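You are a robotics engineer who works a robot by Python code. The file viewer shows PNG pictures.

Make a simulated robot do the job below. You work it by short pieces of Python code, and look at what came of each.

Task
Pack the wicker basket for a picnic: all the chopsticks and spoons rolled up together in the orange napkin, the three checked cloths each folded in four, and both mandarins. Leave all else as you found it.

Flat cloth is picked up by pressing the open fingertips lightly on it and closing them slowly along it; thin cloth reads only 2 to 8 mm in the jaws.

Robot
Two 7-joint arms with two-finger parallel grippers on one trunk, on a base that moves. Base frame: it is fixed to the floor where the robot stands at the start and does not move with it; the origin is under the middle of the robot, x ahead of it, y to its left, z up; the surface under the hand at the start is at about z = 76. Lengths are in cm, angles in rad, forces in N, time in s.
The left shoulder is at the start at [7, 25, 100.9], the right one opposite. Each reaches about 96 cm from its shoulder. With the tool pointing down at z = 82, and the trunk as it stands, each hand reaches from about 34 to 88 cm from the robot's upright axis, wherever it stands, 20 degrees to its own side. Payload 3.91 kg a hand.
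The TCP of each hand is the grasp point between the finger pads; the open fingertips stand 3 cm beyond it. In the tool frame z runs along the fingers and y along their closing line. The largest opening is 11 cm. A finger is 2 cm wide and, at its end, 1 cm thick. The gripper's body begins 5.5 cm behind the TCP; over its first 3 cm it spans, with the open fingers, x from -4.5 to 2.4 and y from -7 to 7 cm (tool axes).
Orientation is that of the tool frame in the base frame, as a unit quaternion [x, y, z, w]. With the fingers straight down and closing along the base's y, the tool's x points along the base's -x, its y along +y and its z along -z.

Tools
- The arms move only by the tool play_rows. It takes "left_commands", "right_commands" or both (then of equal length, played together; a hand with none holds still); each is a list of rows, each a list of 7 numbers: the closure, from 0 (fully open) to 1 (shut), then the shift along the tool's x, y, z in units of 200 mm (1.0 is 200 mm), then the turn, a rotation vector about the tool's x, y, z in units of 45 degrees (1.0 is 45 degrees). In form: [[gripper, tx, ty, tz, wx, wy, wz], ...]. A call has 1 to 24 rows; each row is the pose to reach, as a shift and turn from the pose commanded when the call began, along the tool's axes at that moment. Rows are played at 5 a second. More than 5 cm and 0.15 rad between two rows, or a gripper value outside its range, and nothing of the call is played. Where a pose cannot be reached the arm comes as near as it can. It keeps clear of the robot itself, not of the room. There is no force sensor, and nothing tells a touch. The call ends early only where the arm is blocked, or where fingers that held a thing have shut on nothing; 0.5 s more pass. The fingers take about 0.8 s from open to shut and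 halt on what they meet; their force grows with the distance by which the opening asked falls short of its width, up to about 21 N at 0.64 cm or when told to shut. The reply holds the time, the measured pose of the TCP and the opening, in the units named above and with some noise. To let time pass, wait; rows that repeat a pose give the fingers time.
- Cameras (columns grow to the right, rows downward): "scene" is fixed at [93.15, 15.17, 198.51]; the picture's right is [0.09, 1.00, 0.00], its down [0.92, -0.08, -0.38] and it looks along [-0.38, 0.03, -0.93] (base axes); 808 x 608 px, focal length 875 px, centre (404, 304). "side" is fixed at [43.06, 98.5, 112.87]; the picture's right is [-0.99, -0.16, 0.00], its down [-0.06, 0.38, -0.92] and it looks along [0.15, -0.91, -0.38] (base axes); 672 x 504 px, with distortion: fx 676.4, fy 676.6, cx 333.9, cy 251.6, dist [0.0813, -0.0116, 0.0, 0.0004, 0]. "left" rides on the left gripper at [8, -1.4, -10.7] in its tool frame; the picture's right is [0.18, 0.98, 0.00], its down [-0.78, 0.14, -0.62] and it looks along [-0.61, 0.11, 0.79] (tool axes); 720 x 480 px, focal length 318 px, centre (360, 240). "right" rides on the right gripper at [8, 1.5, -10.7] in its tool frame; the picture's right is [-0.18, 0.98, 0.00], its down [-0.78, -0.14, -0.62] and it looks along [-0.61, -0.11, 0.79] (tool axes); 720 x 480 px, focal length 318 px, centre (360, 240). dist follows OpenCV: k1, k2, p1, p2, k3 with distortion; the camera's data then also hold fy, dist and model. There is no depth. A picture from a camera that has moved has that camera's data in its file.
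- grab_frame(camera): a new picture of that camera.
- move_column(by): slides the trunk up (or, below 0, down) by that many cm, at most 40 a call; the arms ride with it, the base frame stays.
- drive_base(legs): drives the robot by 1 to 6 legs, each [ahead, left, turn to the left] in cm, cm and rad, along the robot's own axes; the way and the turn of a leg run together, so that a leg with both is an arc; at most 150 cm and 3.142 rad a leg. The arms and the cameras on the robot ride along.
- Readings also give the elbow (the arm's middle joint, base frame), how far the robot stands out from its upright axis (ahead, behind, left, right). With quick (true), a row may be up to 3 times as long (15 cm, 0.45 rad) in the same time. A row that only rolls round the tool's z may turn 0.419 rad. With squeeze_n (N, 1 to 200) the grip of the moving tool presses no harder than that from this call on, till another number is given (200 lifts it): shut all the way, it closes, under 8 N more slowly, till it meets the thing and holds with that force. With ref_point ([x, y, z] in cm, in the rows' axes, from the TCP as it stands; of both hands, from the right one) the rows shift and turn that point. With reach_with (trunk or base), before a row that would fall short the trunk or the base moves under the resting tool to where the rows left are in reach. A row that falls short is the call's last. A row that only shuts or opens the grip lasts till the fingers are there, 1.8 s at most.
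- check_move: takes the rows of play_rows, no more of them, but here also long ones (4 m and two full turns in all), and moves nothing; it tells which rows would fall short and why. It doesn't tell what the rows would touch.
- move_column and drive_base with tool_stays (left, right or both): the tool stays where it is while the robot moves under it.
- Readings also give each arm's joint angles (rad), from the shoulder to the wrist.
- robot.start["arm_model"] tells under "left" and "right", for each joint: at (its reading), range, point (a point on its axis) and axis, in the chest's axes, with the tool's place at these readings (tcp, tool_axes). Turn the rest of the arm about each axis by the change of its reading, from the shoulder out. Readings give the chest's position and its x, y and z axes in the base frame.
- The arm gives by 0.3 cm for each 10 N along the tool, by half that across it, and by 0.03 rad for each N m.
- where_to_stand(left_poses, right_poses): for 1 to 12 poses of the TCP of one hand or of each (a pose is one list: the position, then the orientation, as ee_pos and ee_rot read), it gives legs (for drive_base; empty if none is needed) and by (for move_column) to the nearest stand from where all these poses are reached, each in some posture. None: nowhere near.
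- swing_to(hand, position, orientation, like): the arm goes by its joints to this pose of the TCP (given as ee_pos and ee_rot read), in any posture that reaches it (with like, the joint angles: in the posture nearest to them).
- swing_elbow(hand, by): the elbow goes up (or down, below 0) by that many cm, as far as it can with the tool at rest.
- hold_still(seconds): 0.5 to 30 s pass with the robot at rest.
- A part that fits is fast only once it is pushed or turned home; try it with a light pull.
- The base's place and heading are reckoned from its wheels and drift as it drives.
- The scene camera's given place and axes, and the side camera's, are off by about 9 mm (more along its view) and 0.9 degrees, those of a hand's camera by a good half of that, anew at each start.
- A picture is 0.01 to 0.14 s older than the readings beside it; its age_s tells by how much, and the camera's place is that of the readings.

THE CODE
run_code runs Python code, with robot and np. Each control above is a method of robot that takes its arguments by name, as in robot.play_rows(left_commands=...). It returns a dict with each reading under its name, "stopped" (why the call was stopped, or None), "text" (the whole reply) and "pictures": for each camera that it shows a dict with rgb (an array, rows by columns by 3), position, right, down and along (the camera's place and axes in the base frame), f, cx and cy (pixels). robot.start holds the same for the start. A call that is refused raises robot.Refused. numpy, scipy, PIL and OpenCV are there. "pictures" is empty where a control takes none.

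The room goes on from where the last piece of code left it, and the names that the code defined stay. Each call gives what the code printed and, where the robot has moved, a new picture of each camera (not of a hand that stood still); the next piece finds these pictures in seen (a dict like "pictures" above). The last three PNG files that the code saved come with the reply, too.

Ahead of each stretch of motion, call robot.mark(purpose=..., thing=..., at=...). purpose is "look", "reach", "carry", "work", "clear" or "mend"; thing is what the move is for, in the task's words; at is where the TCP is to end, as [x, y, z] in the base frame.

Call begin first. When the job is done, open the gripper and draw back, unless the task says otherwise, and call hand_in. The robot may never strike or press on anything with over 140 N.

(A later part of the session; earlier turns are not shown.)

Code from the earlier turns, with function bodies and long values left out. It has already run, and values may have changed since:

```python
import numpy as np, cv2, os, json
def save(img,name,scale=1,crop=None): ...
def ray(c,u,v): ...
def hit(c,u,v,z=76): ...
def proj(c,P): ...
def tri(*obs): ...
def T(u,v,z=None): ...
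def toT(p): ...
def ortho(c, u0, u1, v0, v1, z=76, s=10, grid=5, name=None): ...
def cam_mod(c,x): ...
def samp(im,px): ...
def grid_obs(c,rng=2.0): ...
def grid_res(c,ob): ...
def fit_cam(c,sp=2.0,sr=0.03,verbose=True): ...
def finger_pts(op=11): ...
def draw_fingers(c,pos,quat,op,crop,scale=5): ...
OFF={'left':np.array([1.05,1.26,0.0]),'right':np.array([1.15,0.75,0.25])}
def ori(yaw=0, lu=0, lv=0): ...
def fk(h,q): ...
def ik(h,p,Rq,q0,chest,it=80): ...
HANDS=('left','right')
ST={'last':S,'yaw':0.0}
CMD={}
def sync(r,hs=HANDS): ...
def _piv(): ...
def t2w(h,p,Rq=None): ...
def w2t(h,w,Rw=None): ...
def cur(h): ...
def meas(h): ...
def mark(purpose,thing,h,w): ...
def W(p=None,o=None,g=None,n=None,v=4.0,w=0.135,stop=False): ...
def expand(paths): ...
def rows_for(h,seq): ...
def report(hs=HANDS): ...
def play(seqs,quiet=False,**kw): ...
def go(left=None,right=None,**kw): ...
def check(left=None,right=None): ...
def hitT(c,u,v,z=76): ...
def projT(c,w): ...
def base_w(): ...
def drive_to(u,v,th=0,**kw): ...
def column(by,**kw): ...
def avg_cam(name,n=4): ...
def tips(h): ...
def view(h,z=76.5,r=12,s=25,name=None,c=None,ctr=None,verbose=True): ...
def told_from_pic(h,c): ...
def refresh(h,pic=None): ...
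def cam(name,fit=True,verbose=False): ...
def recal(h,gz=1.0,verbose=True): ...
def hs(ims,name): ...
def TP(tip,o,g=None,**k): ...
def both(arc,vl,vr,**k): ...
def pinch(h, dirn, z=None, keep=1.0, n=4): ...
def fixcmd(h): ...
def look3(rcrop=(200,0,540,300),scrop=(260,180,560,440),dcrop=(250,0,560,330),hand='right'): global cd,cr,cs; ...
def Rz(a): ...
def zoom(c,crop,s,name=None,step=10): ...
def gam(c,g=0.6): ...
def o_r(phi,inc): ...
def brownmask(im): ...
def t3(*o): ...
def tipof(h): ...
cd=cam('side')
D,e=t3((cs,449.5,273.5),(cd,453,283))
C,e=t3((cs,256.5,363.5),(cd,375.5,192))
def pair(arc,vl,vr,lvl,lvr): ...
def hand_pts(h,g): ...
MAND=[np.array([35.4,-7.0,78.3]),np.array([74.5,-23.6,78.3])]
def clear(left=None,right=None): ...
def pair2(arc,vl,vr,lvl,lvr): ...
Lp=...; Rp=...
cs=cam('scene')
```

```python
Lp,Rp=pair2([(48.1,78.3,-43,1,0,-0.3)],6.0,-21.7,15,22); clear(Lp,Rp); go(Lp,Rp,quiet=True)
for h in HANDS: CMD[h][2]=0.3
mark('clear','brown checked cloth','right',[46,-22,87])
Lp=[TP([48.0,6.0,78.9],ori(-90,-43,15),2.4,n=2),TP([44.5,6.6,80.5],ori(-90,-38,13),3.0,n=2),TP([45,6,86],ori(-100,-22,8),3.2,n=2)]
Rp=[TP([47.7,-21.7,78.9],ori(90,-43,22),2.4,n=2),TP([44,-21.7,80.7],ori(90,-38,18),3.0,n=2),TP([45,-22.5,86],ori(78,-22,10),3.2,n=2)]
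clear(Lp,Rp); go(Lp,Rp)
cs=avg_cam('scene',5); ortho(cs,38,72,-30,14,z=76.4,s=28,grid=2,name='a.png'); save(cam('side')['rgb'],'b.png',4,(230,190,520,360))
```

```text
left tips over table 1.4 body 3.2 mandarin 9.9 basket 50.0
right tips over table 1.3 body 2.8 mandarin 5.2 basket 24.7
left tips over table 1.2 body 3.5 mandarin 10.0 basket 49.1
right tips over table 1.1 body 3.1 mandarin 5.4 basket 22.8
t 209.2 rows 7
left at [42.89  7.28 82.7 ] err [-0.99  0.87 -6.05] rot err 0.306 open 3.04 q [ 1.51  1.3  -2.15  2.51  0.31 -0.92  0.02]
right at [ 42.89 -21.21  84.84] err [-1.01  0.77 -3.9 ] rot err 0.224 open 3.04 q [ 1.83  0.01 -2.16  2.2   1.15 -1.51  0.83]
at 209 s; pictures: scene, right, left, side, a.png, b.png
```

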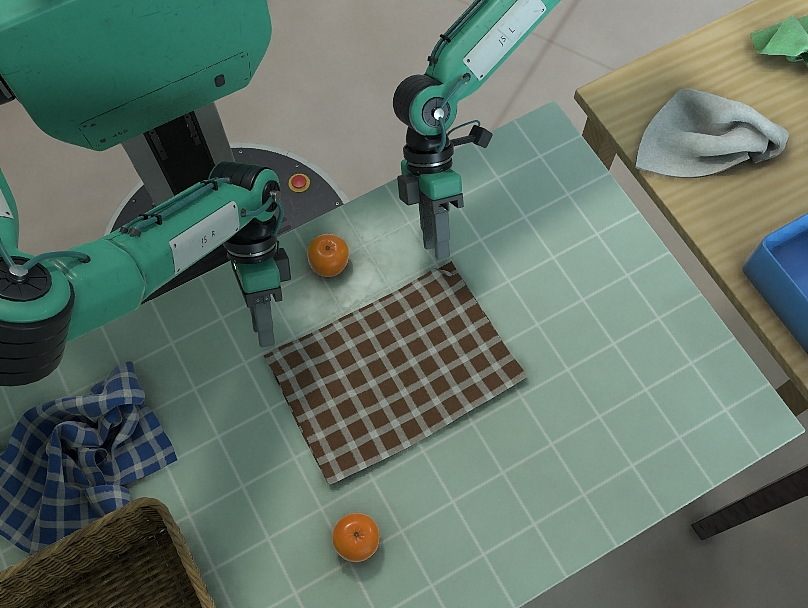

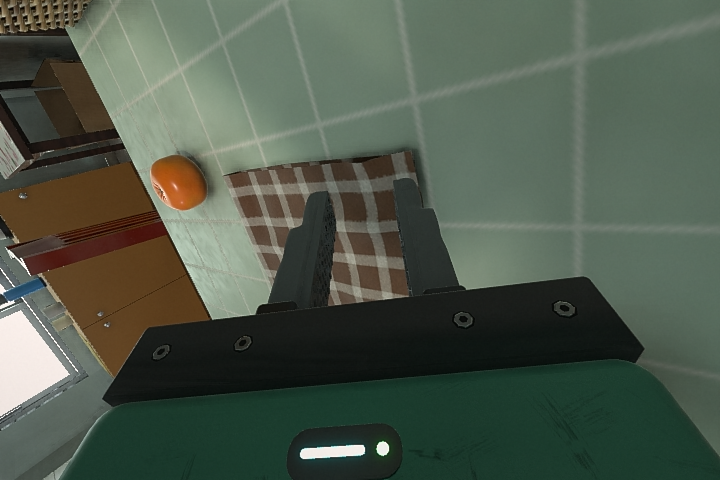

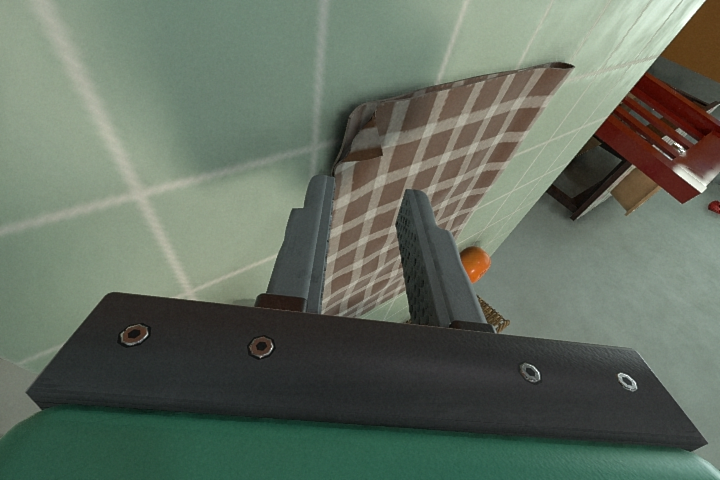

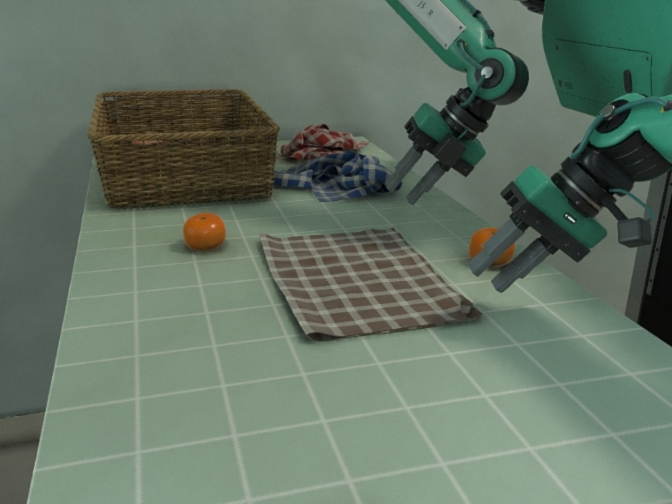

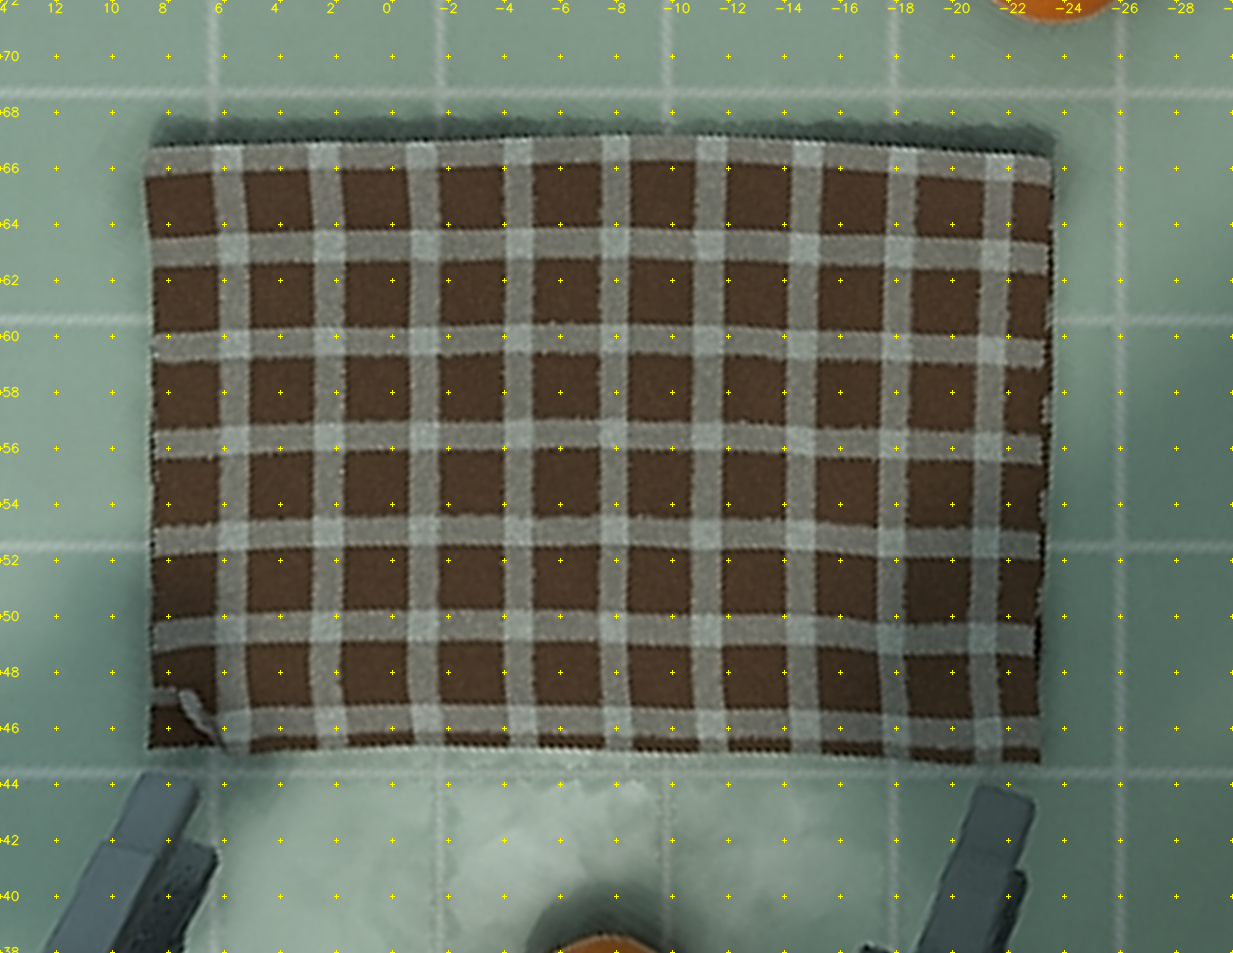

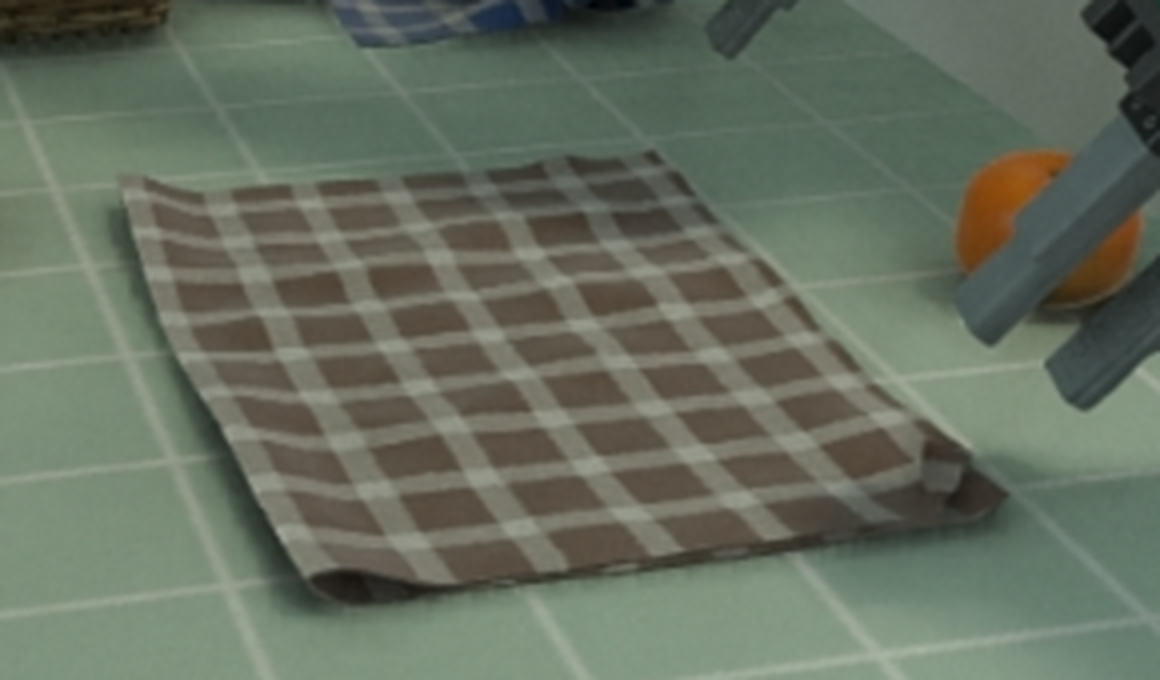

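```python
sync(ST['last']); CMD['left'][2]=3.04; CMD['right'][2]=3.04
report()
c=avg_cam('scene',4)
im=ortho(c,25,95,-90,25,z=76.2,s=11,grid=5,name='o.png')
save(c['rgb'],'s.png')
```

```text
left at [42.89  7.28 82.7 ] err [0. 0. 0.] rot err 0.000 open 3.04 q [ 1.51  1.3  -2.15  2.51  0.31 -0.92  0.02]
right at [ 42.89 -21.21  84.84] err [0. 0. 0.] rot err 0.000 open 3.04 q [ 1.83  0.01 -2.16  2.2   1.15 -1.51  0.83]
at 209 s; pictures: o.png, s.png
```

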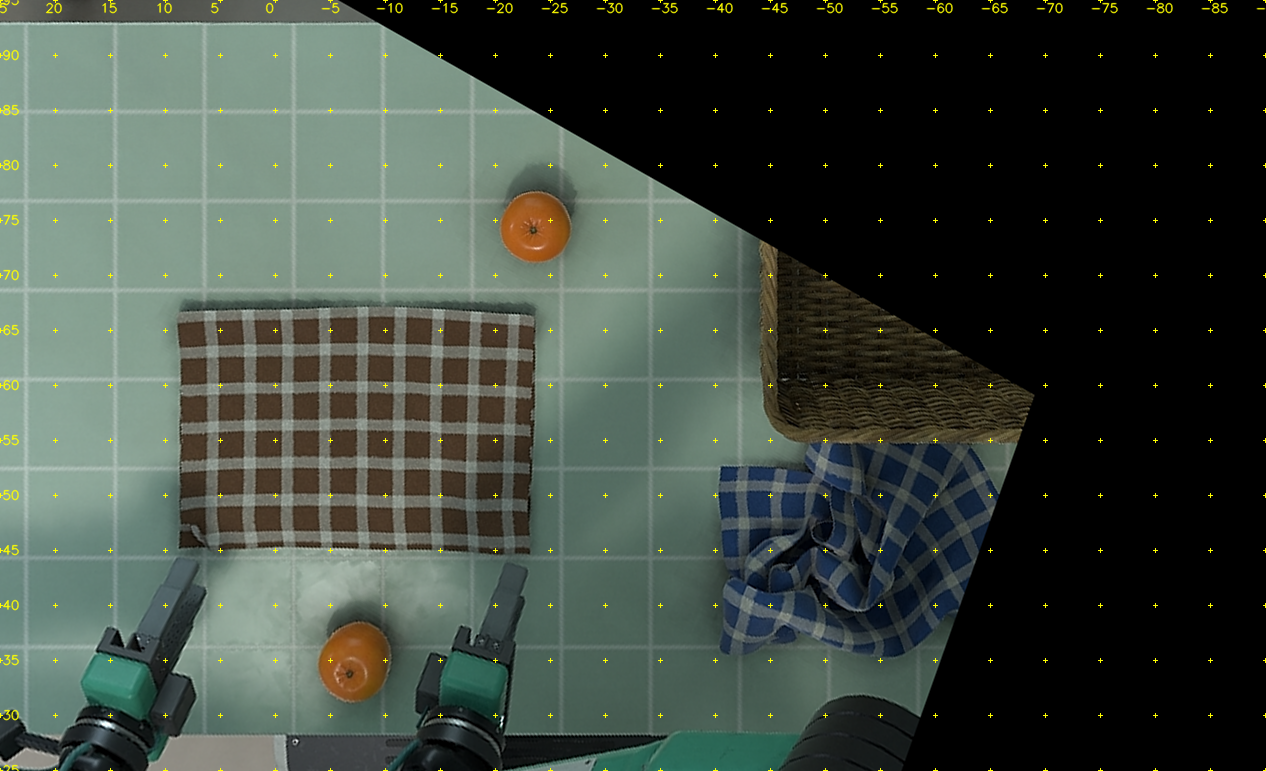

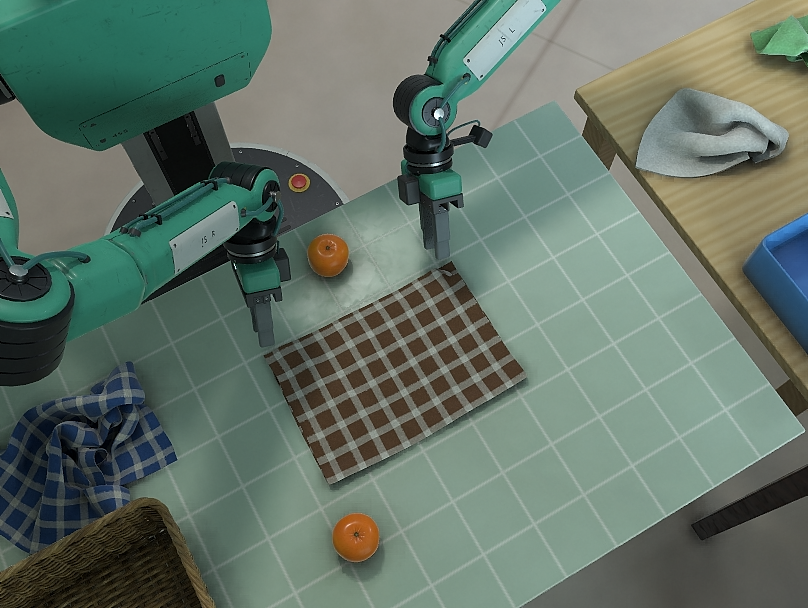

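```python
ch=np.array([2,-18.4,112.9])
print(robot.start['arm_model']['left']['range'])
def armpts(h,q,ch=ch):
    c,M,pts,axs=fk(h,q); return pts+ch,c+ch,M
def segd(a,b,c,d):
    t=np.linspace(0,1,25)[:,None]; A=a+(b-a)*t; B=c+(d-c)*t
    return np.linalg.norm(A[:,None]-B[None],axis=2).min()
def armdist(ql,qr):
    pl,cl,Ml=armpts('left',ql); pr,cr_,Mr=armpts('right',qr)
    SL=[(pl[3],pl[5]),(pl[5],cl-Ml[:,2]*7)]; SR=[(pr[3],pr[5]),(pr[5],cr_-Mr[:,2]*7)]
    return [round(segd(*a,*b),1) for a in SL for b in SR]
def trial(L,Rr):
    ql=np.array(ST['last']['left_joint angles']); qr=np.array(ST['last']['right_joint angles'])
    for l,r in zip(L,Rr):
        ql,el,ell=ik('left',l['p'],l['o'],ql,ch); qr,er,elr=ik('right',r['p'],r['o'],qr,ch)
        print(l['p'],'eL %.2f eR %.2f'%(el,er),'d',armdist(ql,qr),'elbows',ell.round(0),elr.round(0)); print('    ',ql,qr)
print('left near, right far, left->right')
arc=[(7.4,76.2,2,0,0),(2,85,-5,-3,3),(-8,90,-12,-8,5),(-17,85,-20,-12,8),(-21,78,-28,-15,8)]
trial([TP([48.3,v,z],ori(0,a,l)) for v,z,l,a,b in arc],[TP([64.3,v,z],ori(180,b,l)) for v,z,l,a,b in arc])
print('right near, left far, right->left')
arc=[(-22,76.2,-2,0,0),(-17,85,5,-3,3),(-7,90,12,-8,5),(2,85,20,-12,8),(6,78,28,-15,8)]
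trial([TP([64.3,v,z],ori(-180,b,l)) for v,z,l,a,b in arc],[TP([48.3,v,z],ori(0,a,l)) for v,z,l,a,b in arc])
print('left far, left->right')
arc=[(7.4,76.2,2,0,0),(2,85,-5,-3,3),(-8,90,-12,-8,5),(-17,85,-20,-12,8),(-21,78,-28,-15,8)]
trial([TP([64.3,v,z],ori(-180,b,l)) for v,z,l,a,b in arc],[TP([48.3,v,z],ori(0,a,l)) for v,z,l,a,b in arc])
c=avg_cam('scene',6)
hs([ortho(c,43,70,2,12,z=76.3,s=30,grid=1),ortho(c,43,70,-27,-17,z=76.3,s=30,grid=1)],'o.png')
cd=avg_cam('side',4); save(cd['rgb'],'a.png',2)
```

```text
[[-1.15192, 2.96706], [-0.40143, 2.56563], [-2.56563, 2.56563], [0.03491, 2.51327], [-2.86234, 2.86234], [-2.00713, 2.00713], [-3.00197, 3.00197]]
left near, right far, left->right
[48.3  7.5 79.2] eL 0.00 eR 14.53 d [np.float64(23.8), np.float64(25.5), np.float64(23.8), np.float64(25.4)] elbows [ 30.  39. 105.] [ 44. -28. 103.]
     [ 1.19  1.02 -1.54  2.09  1.27 -1.38  1.08] [ 1.3  -0.35 -1.54  0.43  1.29 -1.46 -2.17]
[48.14  1.74 87.98] eL 0.00 eR 0.00 d [np.float64(15.8), np.float64(18.3), np.float64(15.8), np.float64(17.0)] elbows [ 36.  35. 112.] [ 47. -32. 108.]
     [ 1.54  0.85 -1.72  2.17  1.39 -1.51  1.34] [ 1.45 -0.25 -1.54  0.84  1.53 -1.48 -2.05]
[47.89 -8.62 92.91] eL 0.00 eR 0.00 d [np.float64(18.4), np.float64(20.8), np.float64(18.4), np.float64(18.2)] elbows [ 44.  23. 121.] [ 49. -45. 110.]
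     [ 1.8   0.48 -1.86  2.12  1.52 -1.52  1.63] [ 1.5   0.09 -1.51  1.22  1.66 -1.45 -2.01]
[ 47.71 -18.03  87.76] eL 0.00 eR 0.00 d [np.float64(19.1), np.float64(22.8), np.float64(19.1), np.float64(19.3)] elbows [ 48.  10. 119.] [ 46. -55. 105.]
     [ 1.74  0.12 -1.95  1.92  1.49 -1.56  1.81] [ 1.34  0.34 -1.42  1.38  1.65 -1.38 -2.12]
[ 47.61 -22.41  80.56] eL 0.00 eR 0.00 d [np.float64(17.8), np.float64(23.2), np.float64(17.8), np.float64(19.5)] elbows [ 48.   2. 113.] [ 42. -59.  98.]
     [ 1.58 -0.07 -2.01  1.71  1.39 -1.67  1.87] [ 1.14  0.44 -1.3   1.39  1.59 -1.28 -2.27]
right near, left far, right->left
[ 64.3 -22.1  79.2] eL 0.00 eR 0.00 d [np.float64(14.3), np.float64(14.3), np.float64(16.0), np.float64(16.0)] elbows [ 48.  10. 105.] [ 44. -59. 104.]
     [ 1.37  0.13 -1.67  1.26  1.41 -1.42 -1.98] [ 1.33  0.45 -1.7   1.93  1.28 -1.4   1.52]
[ 64.46 -16.74  87.98] eL 0.00 eR 0.00 d [np.float64(15.9), np.float64(15.9), np.float64(18.3), np.float64(17.0)] elbows [ 47.  17. 110.] [ 48. -51. 114.]
     [ 1.48  0.32 -1.6   1.42  1.58 -1.45 -2.04] [ 1.62  0.24 -1.78  1.89  1.51 -1.46  1.66]
[64.56 -6.38 92.92] eL 0.00 eR 0.00 d [np.float64(16.4), np.float64(16.4), np.float64(20.8), np.float64(18.2)] elbows [ 43.  27. 111.] [ 48. -38. 120.]
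     [ 1.5   0.58 -1.51  1.54  1.7  -1.47 -2.19] [ 1.77 -0.09 -1.8   1.65  1.64 -1.54  1.72]
[64.69  3.03 87.79] eL 0.00 eR 2.07 d [np.float64(14.3), np.float64(14.3), np.float64(21.3), np.float64(17.8)] elbows [ 38.  32. 105.] [ 46. -28. 112.]
     [ 1.3   0.76 -1.35  1.5   1.73 -1.46 -2.41] [ 1.57 -0.35 -1.78  1.28  1.46 -1.74  1.69]
[64.67  7.41 80.62] eL 0.00 eR 13.74 d [np.float64(15.4), np.float64(15.4), np.float64(14.9), np.float64(14.2)] elbows [34. 34. 99.] [ 44. -28. 101.]
     [ 1.04  0.8  -1.15  1.41  1.7  -1.41 -2.61] [ 1.24 -0.35 -1.71  0.98  1.06 -1.94  1.59]
left far, left->right
[64.3  7.5 79.2] eL 0.00 eR 0.00 d [np.float64(11.2), np.float64(11.2), np.float64(16.0), np.float64(16.0)] elbows [ 38.  33. 106.] [ 44. -28. 102.]
     [ 1.33  0.77 -1.61  1.56  1.43 -1.34 -2.34] [ 1.28 -0.34 -1.66  1.15  1.32 -1.51  1.51]
[64.46  1.74 87.98] eL 0.00 eR 0.00 d [np.float64(14.2), np.float64(14.2), np.float64(18.3), np.float64(17.0)] elbows [ 42.  28. 112.] [ 48. -37. 110.]
     [ 1.55  0.63 -1.7   1.57  1.55 -1.53 -2.21] [ 1.49 -0.12 -1.65  1.52  1.44 -1.41  1.65]
[64.56 -8.62 92.92] eL 0.00 eR 0.00 d [np.float64(17.7), np.float64(17.6), np.float64(20.8), np.float64(18.2)] elbows [ 47.  18. 117.] [ 48. -49. 113.]
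     [ 1.69  0.35 -1.8   1.44  1.69 -1.63 -2.09] [ 1.58  0.2  -1.63  1.9   1.4  -1.33  1.72]
[ 64.69 -18.03  87.79] eL 0.00 eR 0.00 d [np.float64(20.1), np.float64(19.7), np.float64(23.0), np.float64(19.3)] elbows [ 49.   6. 114.] [ 43. -62. 104.]
     [ 1.6   0.05 -1.84  1.16  1.67 -1.71 -2.08] [ 1.32  0.51 -1.54  2.13  1.12 -1.27  1.6 ]
[ 64.67 -22.41  80.62] eL 0.00 eR 0.00 d [np.float64(20.3), np.float64(19.6), np.float64(23.5), np.float64(19.5)] elbows [ 48.  -2. 107.] [ 35. -67.  95.]
     [ 1.44 -0.15 -1.85  0.89  1.51 -1.78 -2.12] [ 0.96  0.69 -1.38  2.15  0.91 -1.12  1.37]
at 209 s; pictures: o.png, a.png
```

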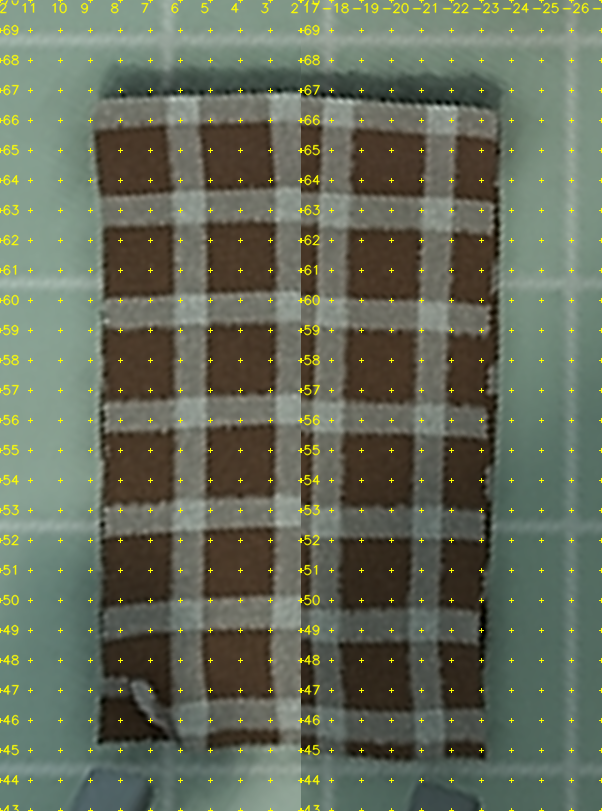

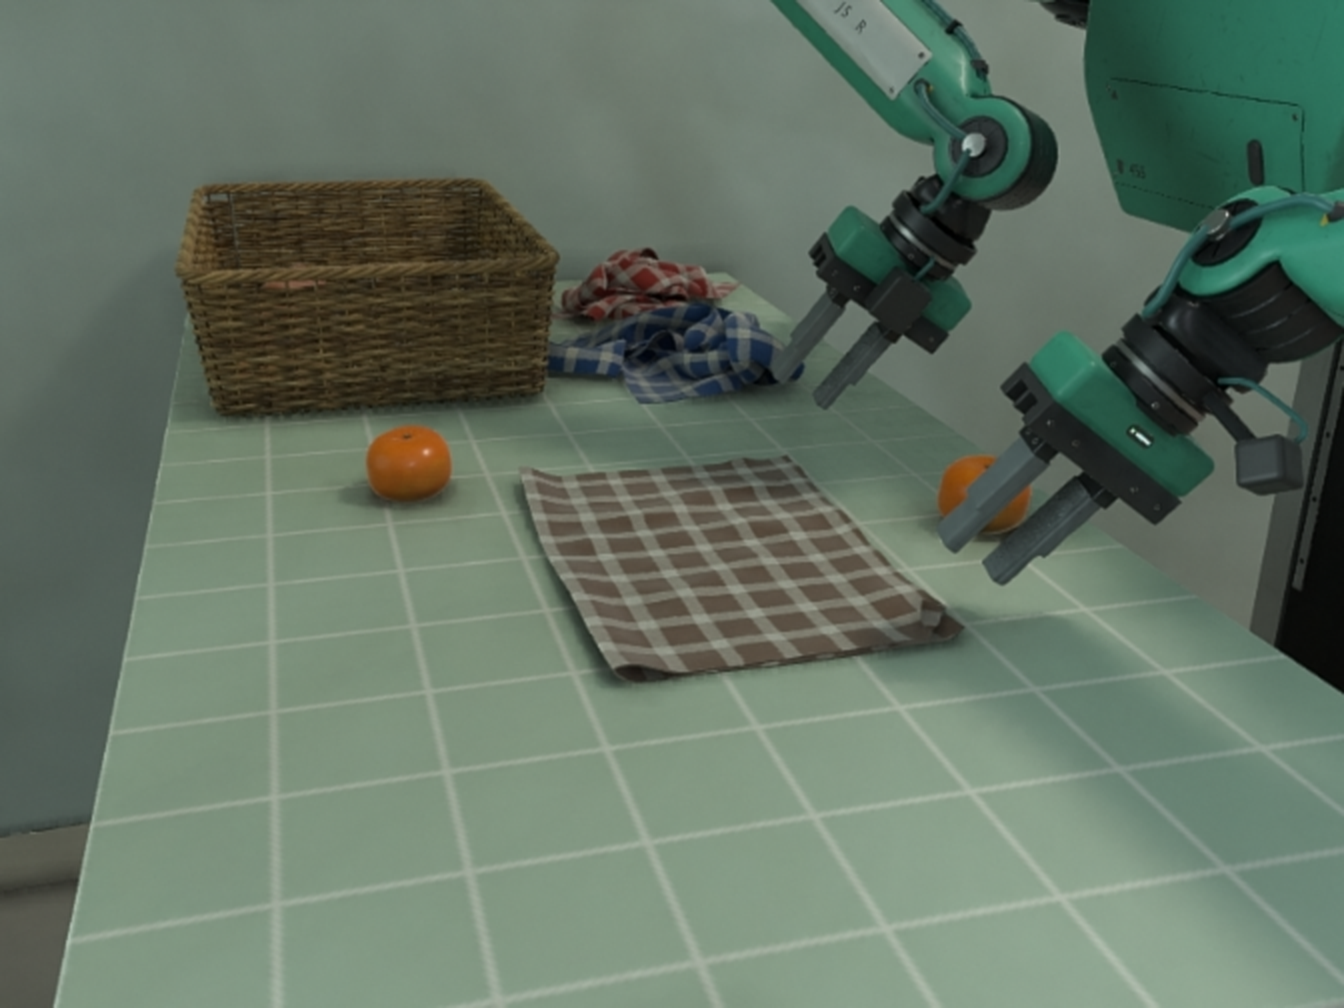

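```python
L=[W([48,6,87],ori(-100,-20,8),3.6),W([58,-5,89],ori(-140,-4,2),3.6),W([63.5,-17,87],ori(-172,0,-2),3.6),TP([64.0,-22,80.5],ori(-180,0,-2),3.6)]
Rr=[W([44.5,-22,87.5],ori(75,-22,8),3.6),W([46.5,-23,88],ori(38,-10,0),3.6),W([47.8,-22.5,86],ori(8,-2,-2),3.6),TP([48.0,-22,80.5],ori(0,0,-2),3.6)]
check(L,Rr); clear(L,Rr); trial(L,Rr)
```

```text
16 rows: every row is in reach
left tips over table 4.1 body 8.8 mandarin 6.6 basket 14.2
right tips over table 4.4 body 10.7 mandarin 9.8 basket 16.6
[48, 6, 87] eL 0.00 eR 0.00 d [np.float64(28.3), np.float64(28.3), np.float64(28.2), np.float64(28.2)] elbows [ 26.  42. 108.] [ 47. -53. 117.]
     [ 1.25  1.15 -1.49  2.34  1.05 -1.25 -0.53] [ 1.7   0.28 -1.94  2.2   1.17 -1.51  0.7 ]
[58, -5, 89] eL 0.00 eR 0.00 d [np.float64(23.0), np.float64(23.0), np.float64(23.0), np.float64(22.0)] elbows [ 41.  29. 111.] [ 45. -59. 113.]
     [ 1.52  0.66 -1.64  1.85  1.45 -1.43 -1.24] [ 1.58  0.45 -1.77  2.14  1.3  -1.42  1.05]
[63.5, -17, 87] eL 0.00 eR 0.00 d [np.float64(17.2), np.float64(17.2), np.float64(17.3), np.float64(16.9)] elbows [ 48.  15. 111.] [ 45. -60. 110.]
     [ 1.52  0.28 -1.68  1.45  1.53 -1.47 -1.82] [ 1.5   0.47 -1.71  2.02  1.4  -1.41  1.44]
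[ 64.  -22.1  83.5] eL 0.00 eR 0.00 d [np.float64(14.5), np.float64(14.5), np.float64(16.0), np.float64(16.0)] elbows [ 48.  10. 108.] [ 45. -59. 108.]
     [ 1.45  0.15 -1.67  1.31  1.47 -1.46 -1.96] [ 1.43  0.45 -1.71  1.98  1.38 -1.41  1.55]
at 209 s; pictures: scene, side
```

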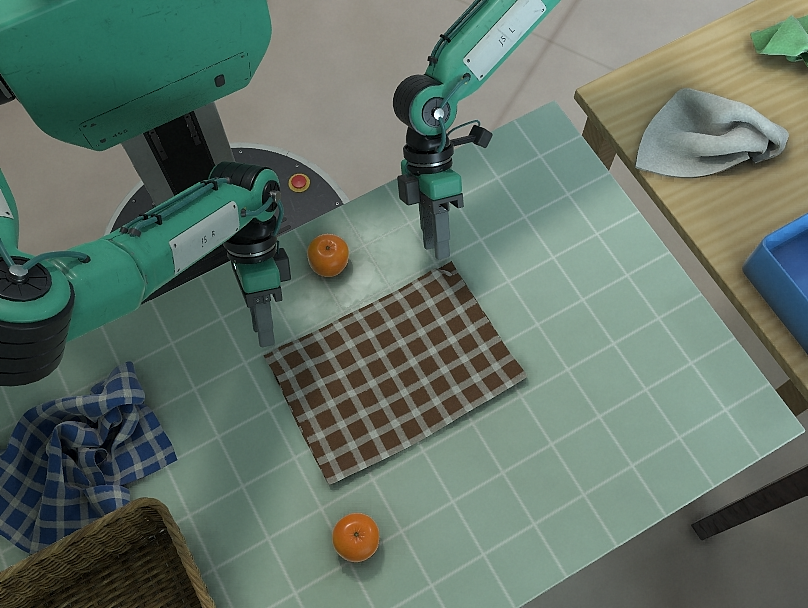

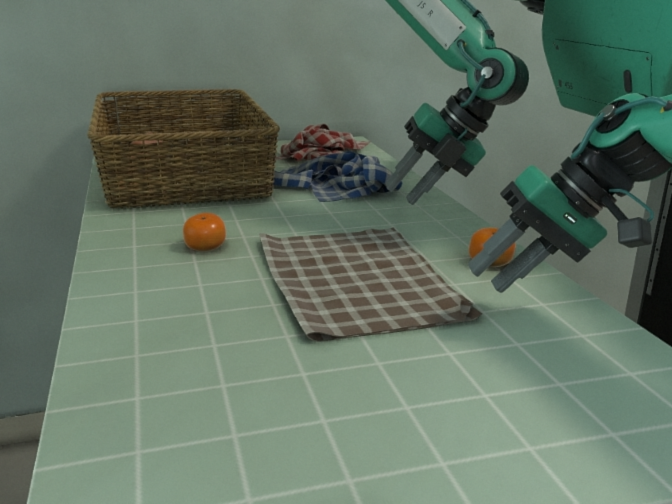

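```python
mark('reach','brown checked cloth','left',[64,-22,79.3])
L=L[:2]+[W([64.5,-21,86],ori(-180,0,-2),3.6)]; Rr=Rr[:2]+[W([47.8,-22.2,86],ori(0,0,-2),3.6)]
r=go(L,Rr); print(r['text'])
```

```text
t 213.4 rows 15
left at [ 64.49 -20.96  86.05] err [-0.01  0.04  0.05] rot err 0.004 open 3.43 q [ 1.69  0.14 -1.95  1.35  1.75 -1.28 -1.97]
right at [ 47.83 -22.27  86.  ] err [ 0.03 -0.07 -0.  ] rot err 0.005 open 3.63 q [ 1.69  0.42 -1.91  2.01  1.54 -1.23  1.57]
time_s: 213.4
left_ee_pos: [67.2, 7.69, 86.22]
left_ee_rot: [0.976, 0.216, -0.004, -0.019]
left_opening: 3.43
left_joint angles: [1.689, 0.136, -1.946, 1.353, 1.751, -1.285, -1.97]
left_elbow: [39.51, 28.89, 116.8]
right_ee_pos: [52.69, -0.51, 85.99]
right_ee_rot: [-0.218, 0.976, 0.017, -0.006]
right_opening: 3.63
right_joint angles: [1.688, 0.417, -1.911, 2.007, 1.545, -1.225, 1.567]
right_elbow: [65.71, -34.09, 116.5]
left joints allow a turn about the tool's z of: [1.047, -5.236]
right joints allow a turn about the tool's z of: [1.396, -4.538]
trunk travel left (down, up): [-56.3, 37.7]
robot x, y, heading: [8.99, -16.33, 0.432]
stands out: [74.0, 29.0, 36.0, 47.0]
chest position: [9.52, -16.44, 112.77]
chest axes: [[0.9084, 0.418, -0.0045], [-0.418, 0.9084, 0.0003], [0.0042, 0.0016, 1.0]]
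at 213 s; pictures: scene, right, left, side
```

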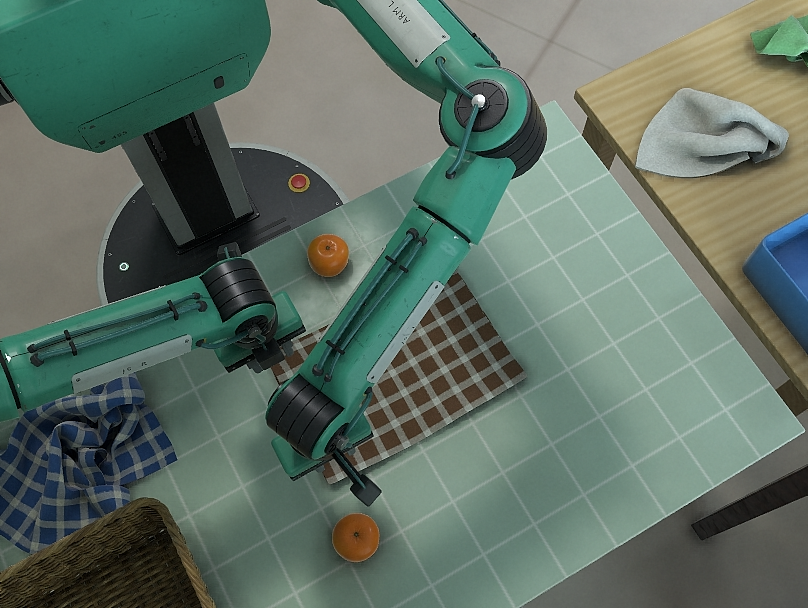

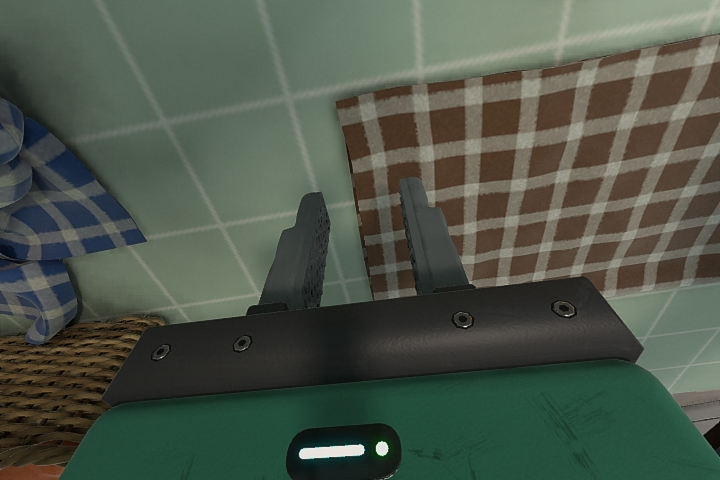

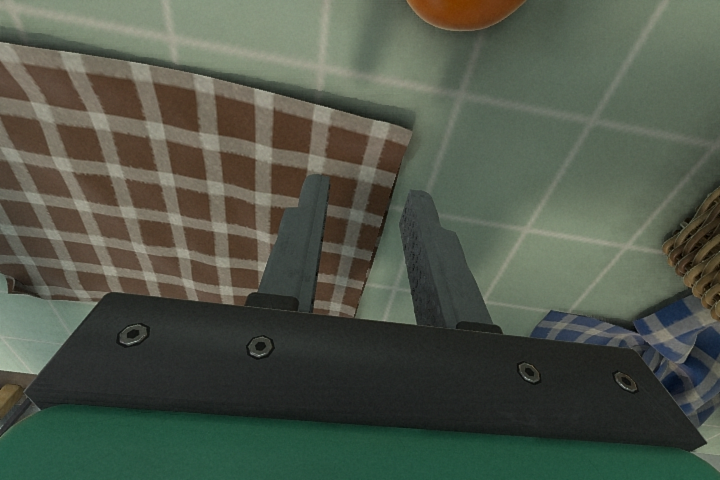

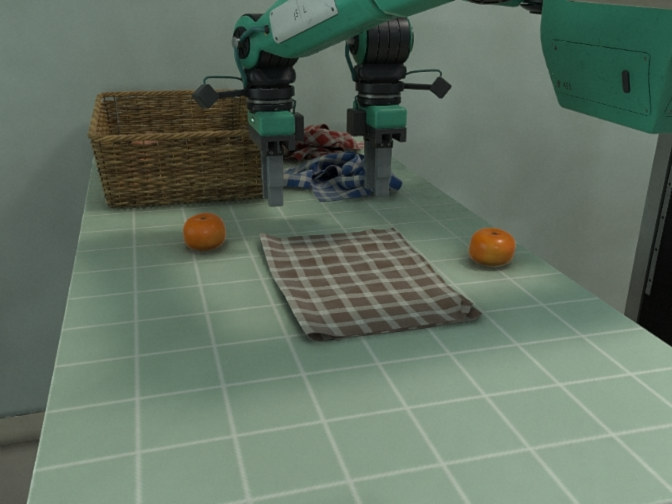

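```python
cl=recal('left'); cr=recal('right'); print(OFF); report()
hs([view('left',c=cl,z=76.4,r=6,s=50),view('right',c=cr,z=76.3,r=6,s=50)],'o.png')
```

```text
n 81 med 0.09 dpos(T) [ 0.48 -0.55 -0.19] drot deg [ 0.62  0.36 -0.19]
left tcp by grid [ 64.76 -21.53  85.94] minus believed [ 0.41 -0.42 -0.16]
n 75 med 0.07 dpos(T) [ 0.38 -0.15  0.02] drot deg [-0.02 -0.21  0.28]
right tcp by grid [ 48.3  -22.33  86.04] minus believed [ 0.43 -0.11  0.05]
{'left': array([ 0.68,  0.05, -0.32]), 'right': array([0.65, 0.35, 0.06])}
left at [ 64.76 -21.53  85.94] err [-0.15 -0.11  0.09] rot err 0.005 open 3.43 q [ 1.69  0.14 -1.95  1.35  1.75 -1.28 -1.97]
right at [ 48.3  -22.33  86.04] err [ 0.07 -0.02 -0.01] rot err 0.006 open 3.63 q [ 1.69  0.42 -1.91  2.01  1.54 -1.23  1.57]
at 213 s; pictures: o.png
```

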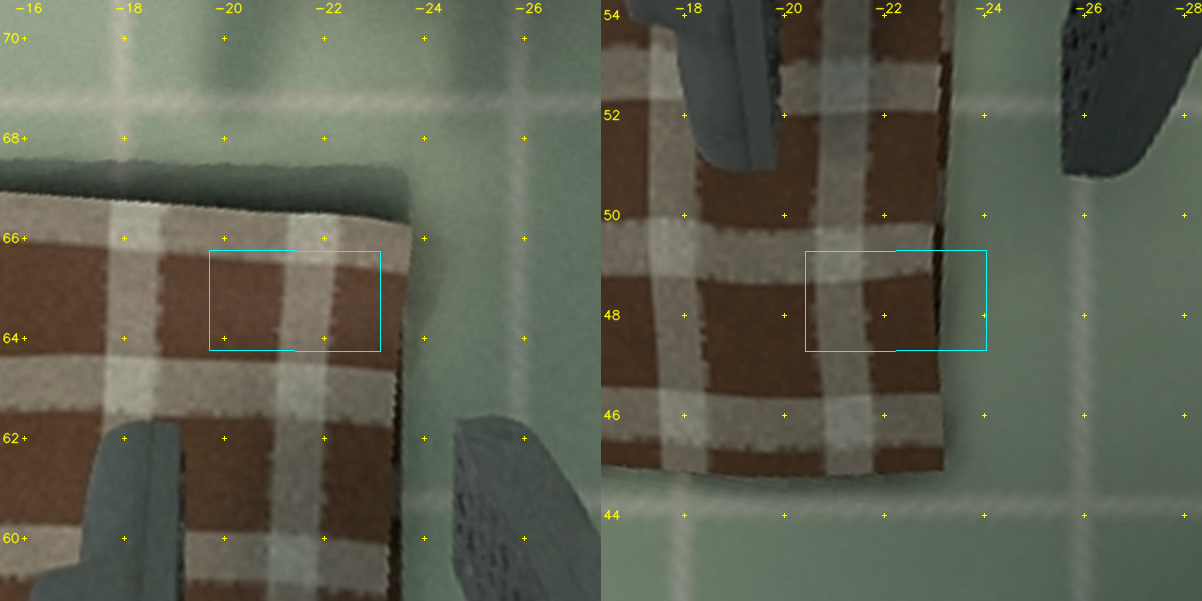

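```python
ol=ori(-180,0,-2); orr=ori(0,0,-2)
L=[TP([64.1,-22.15,77.6],ol),TP([64.1,-22.15,76.0],ol,n=2)]; Rr=[TP([47.7,-21.7,77.6],orr),TP([47.7,-21.7,76.0],orr,n=2)]
r=go(L,Rr)
cl=cam('left',verbose=True); cr=cam('right',verbose=True)
hs([zoom(cl,(270,110,480,300),3,step=20),zoom(cr,(260,110,470,300),3,step=20)],'o.png')
cd=avg_cam('side',3); save(cd['rgb'],'a.png',5,(230,180,430,280))
```

```text
t 214.7 rows 4
left at [ 64.02 -22.2   79.19] err [-0.08  0.05  0.19] rot err 0.006 open 3.43 q [ 1.6   0.09 -2.01  1.31  1.7  -1.19 -1.95]
right at [ 47.69 -21.85  79.31] err [-0.01 -0.05  0.31] rot err 0.007 open 3.6 q [ 1.58  0.38 -1.98  1.96  1.42 -1.15  1.6 ]
n 33 med 0.14 dpos(T) [-0.02 -0.12 -0.09] drot deg [ 0.62  0.26 -0.2 ]
left tcp by grid [ 63.8  -22.33  79.15] minus believed [-0.07  0.02 -0.07]
n 40 med 0.06 dpos(T) [-0.06 -0.04 -0.14] drot deg [-0.01 -0.18  0.33]
right tcp by grid [ 47.68 -21.78  79.2 ] minus believed [-0.02  0.01 -0.12]
at 215 s; pictures: scene, right, left, side, o.png, a.png
```

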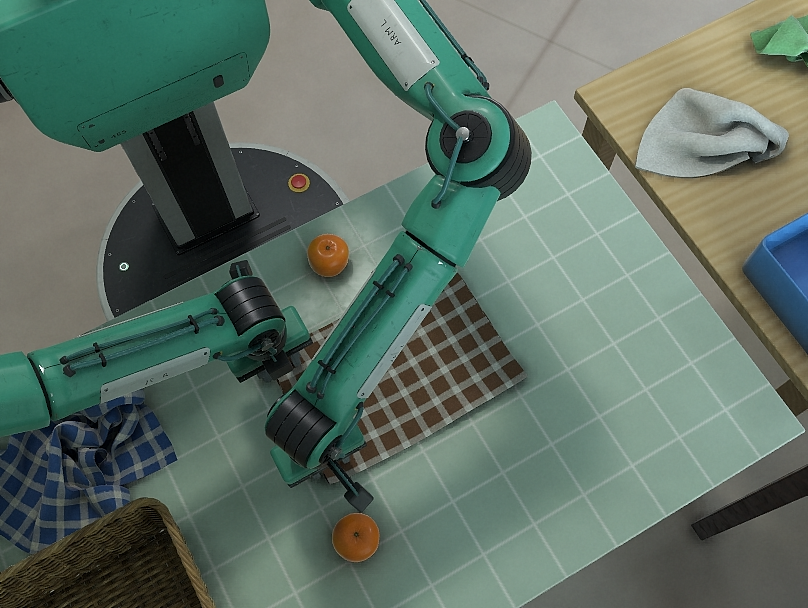

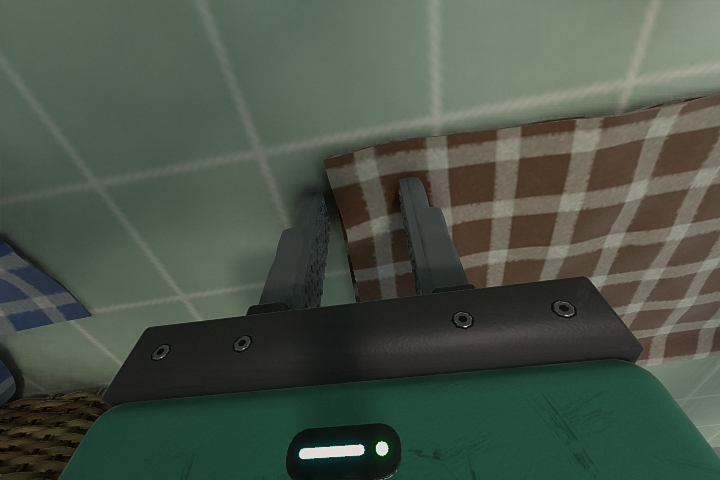

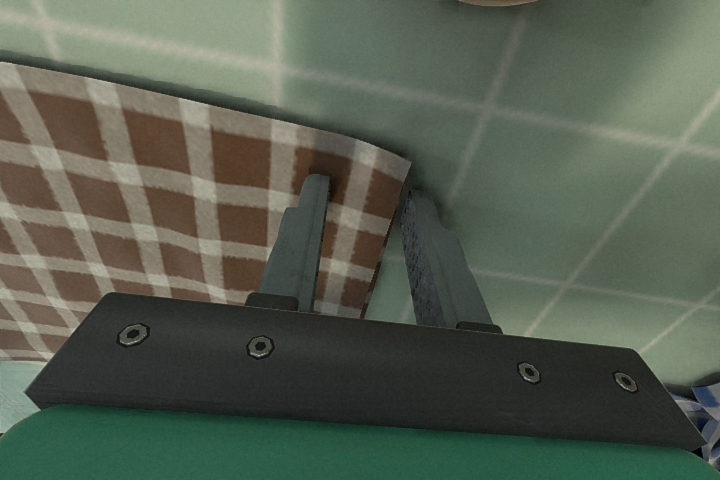

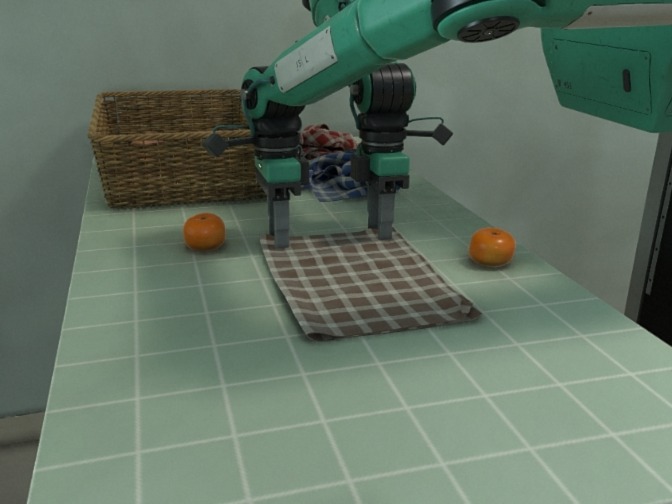

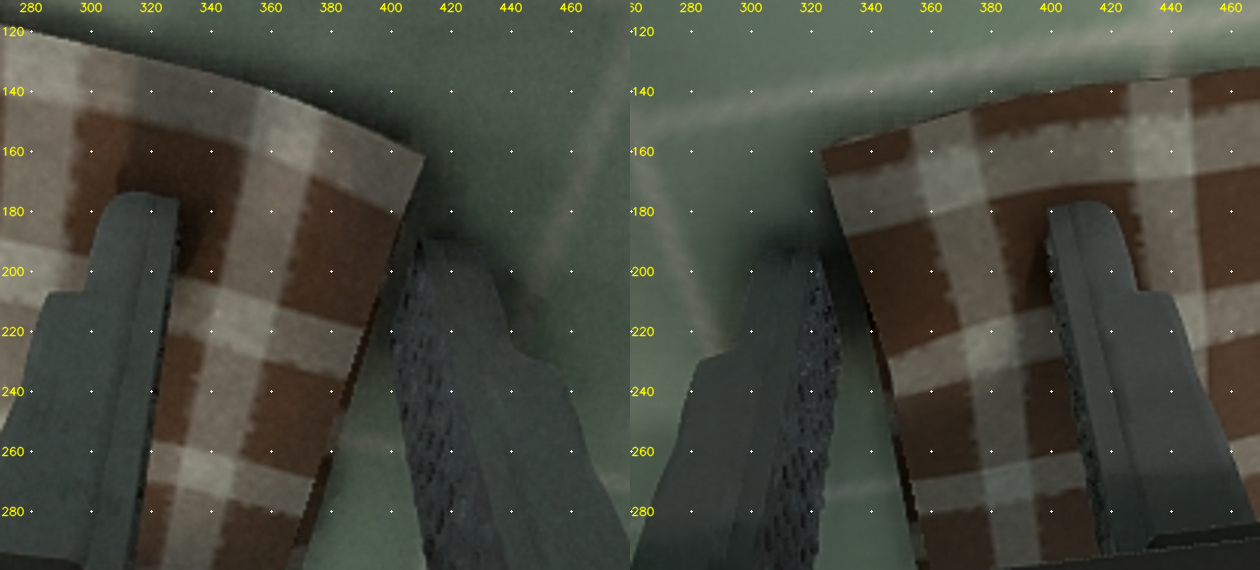

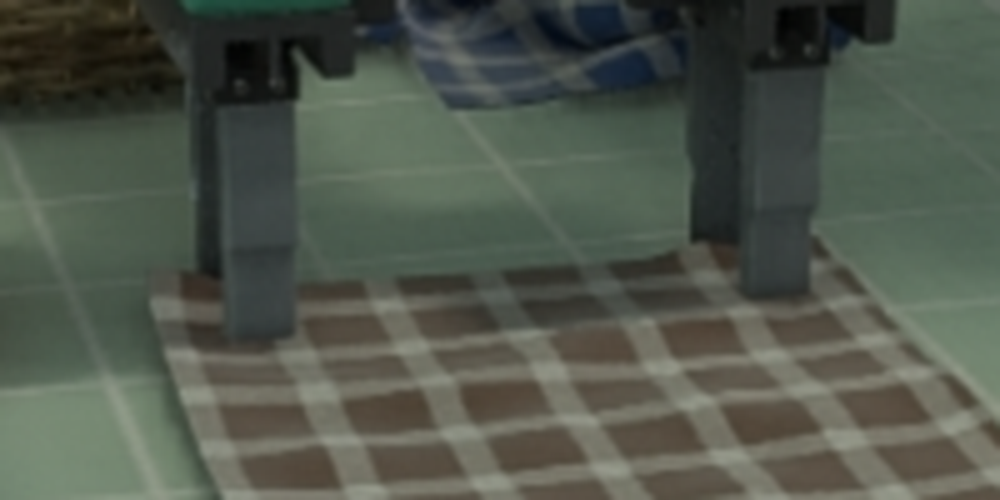

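```python
def sweep(h,edge,din,o,gs,dz=0.0):
    # edge: inner finger's inner tip edge (stays); din: unit direction from outer to inner finger
    y=o.apply([0,1,0]); y=y*np.sign(y[:2]@np.array(din)); out=[]
    for g,n in gs:
        ge=max(g,0.45)
        out.append(TP(np.array(edge)-y*ge/2+[0,0,dz],o,g,n=n))
    return out
ol=ori(-180,0,-4.5); orr=ori(0,0,-4.5)
gs=[(3.2,1),(0.7,5),(0,1),(0,1)]
L=sweep('left',[64.1,-22.15+1.7,76.08],(0,1),ol,gs); Rr=sweep('right',[47.7,-21.7+1.8,76.12],(0,1),orr,gs)
mark('work','brown checked cloth','right',[47.7,-20.2,79.1])
r=go(L,Rr)
cl=cam('left'); cr=cam('right')
hs([zoom(cl,(270,110,480,300),3,step=20),zoom(cr,(260,110,470,300),3,step=20)],'o.png')
cd=avg_cam('side',3); save(cd['rgb'],'a.png',5,(230,180,430,280))
```

```text
t 216.5 rows 8
left at [ 64.05 -20.94  79.25] err [-0.05 -0.03  0.19] rot err 0.004 open 0.33 q [ 1.61  0.1  -2.02  1.32  1.69 -1.23 -1.94]
right at [ 47.75 -20.42  79.37] err [ 0.05 -0.06  0.28] rot err 0.007 open 0.33 q [ 1.56  0.37 -1.96  1.95  1.4  -1.13  1.61]
at 217 s; pictures: scene, right, left, side, o.png, a.png
```

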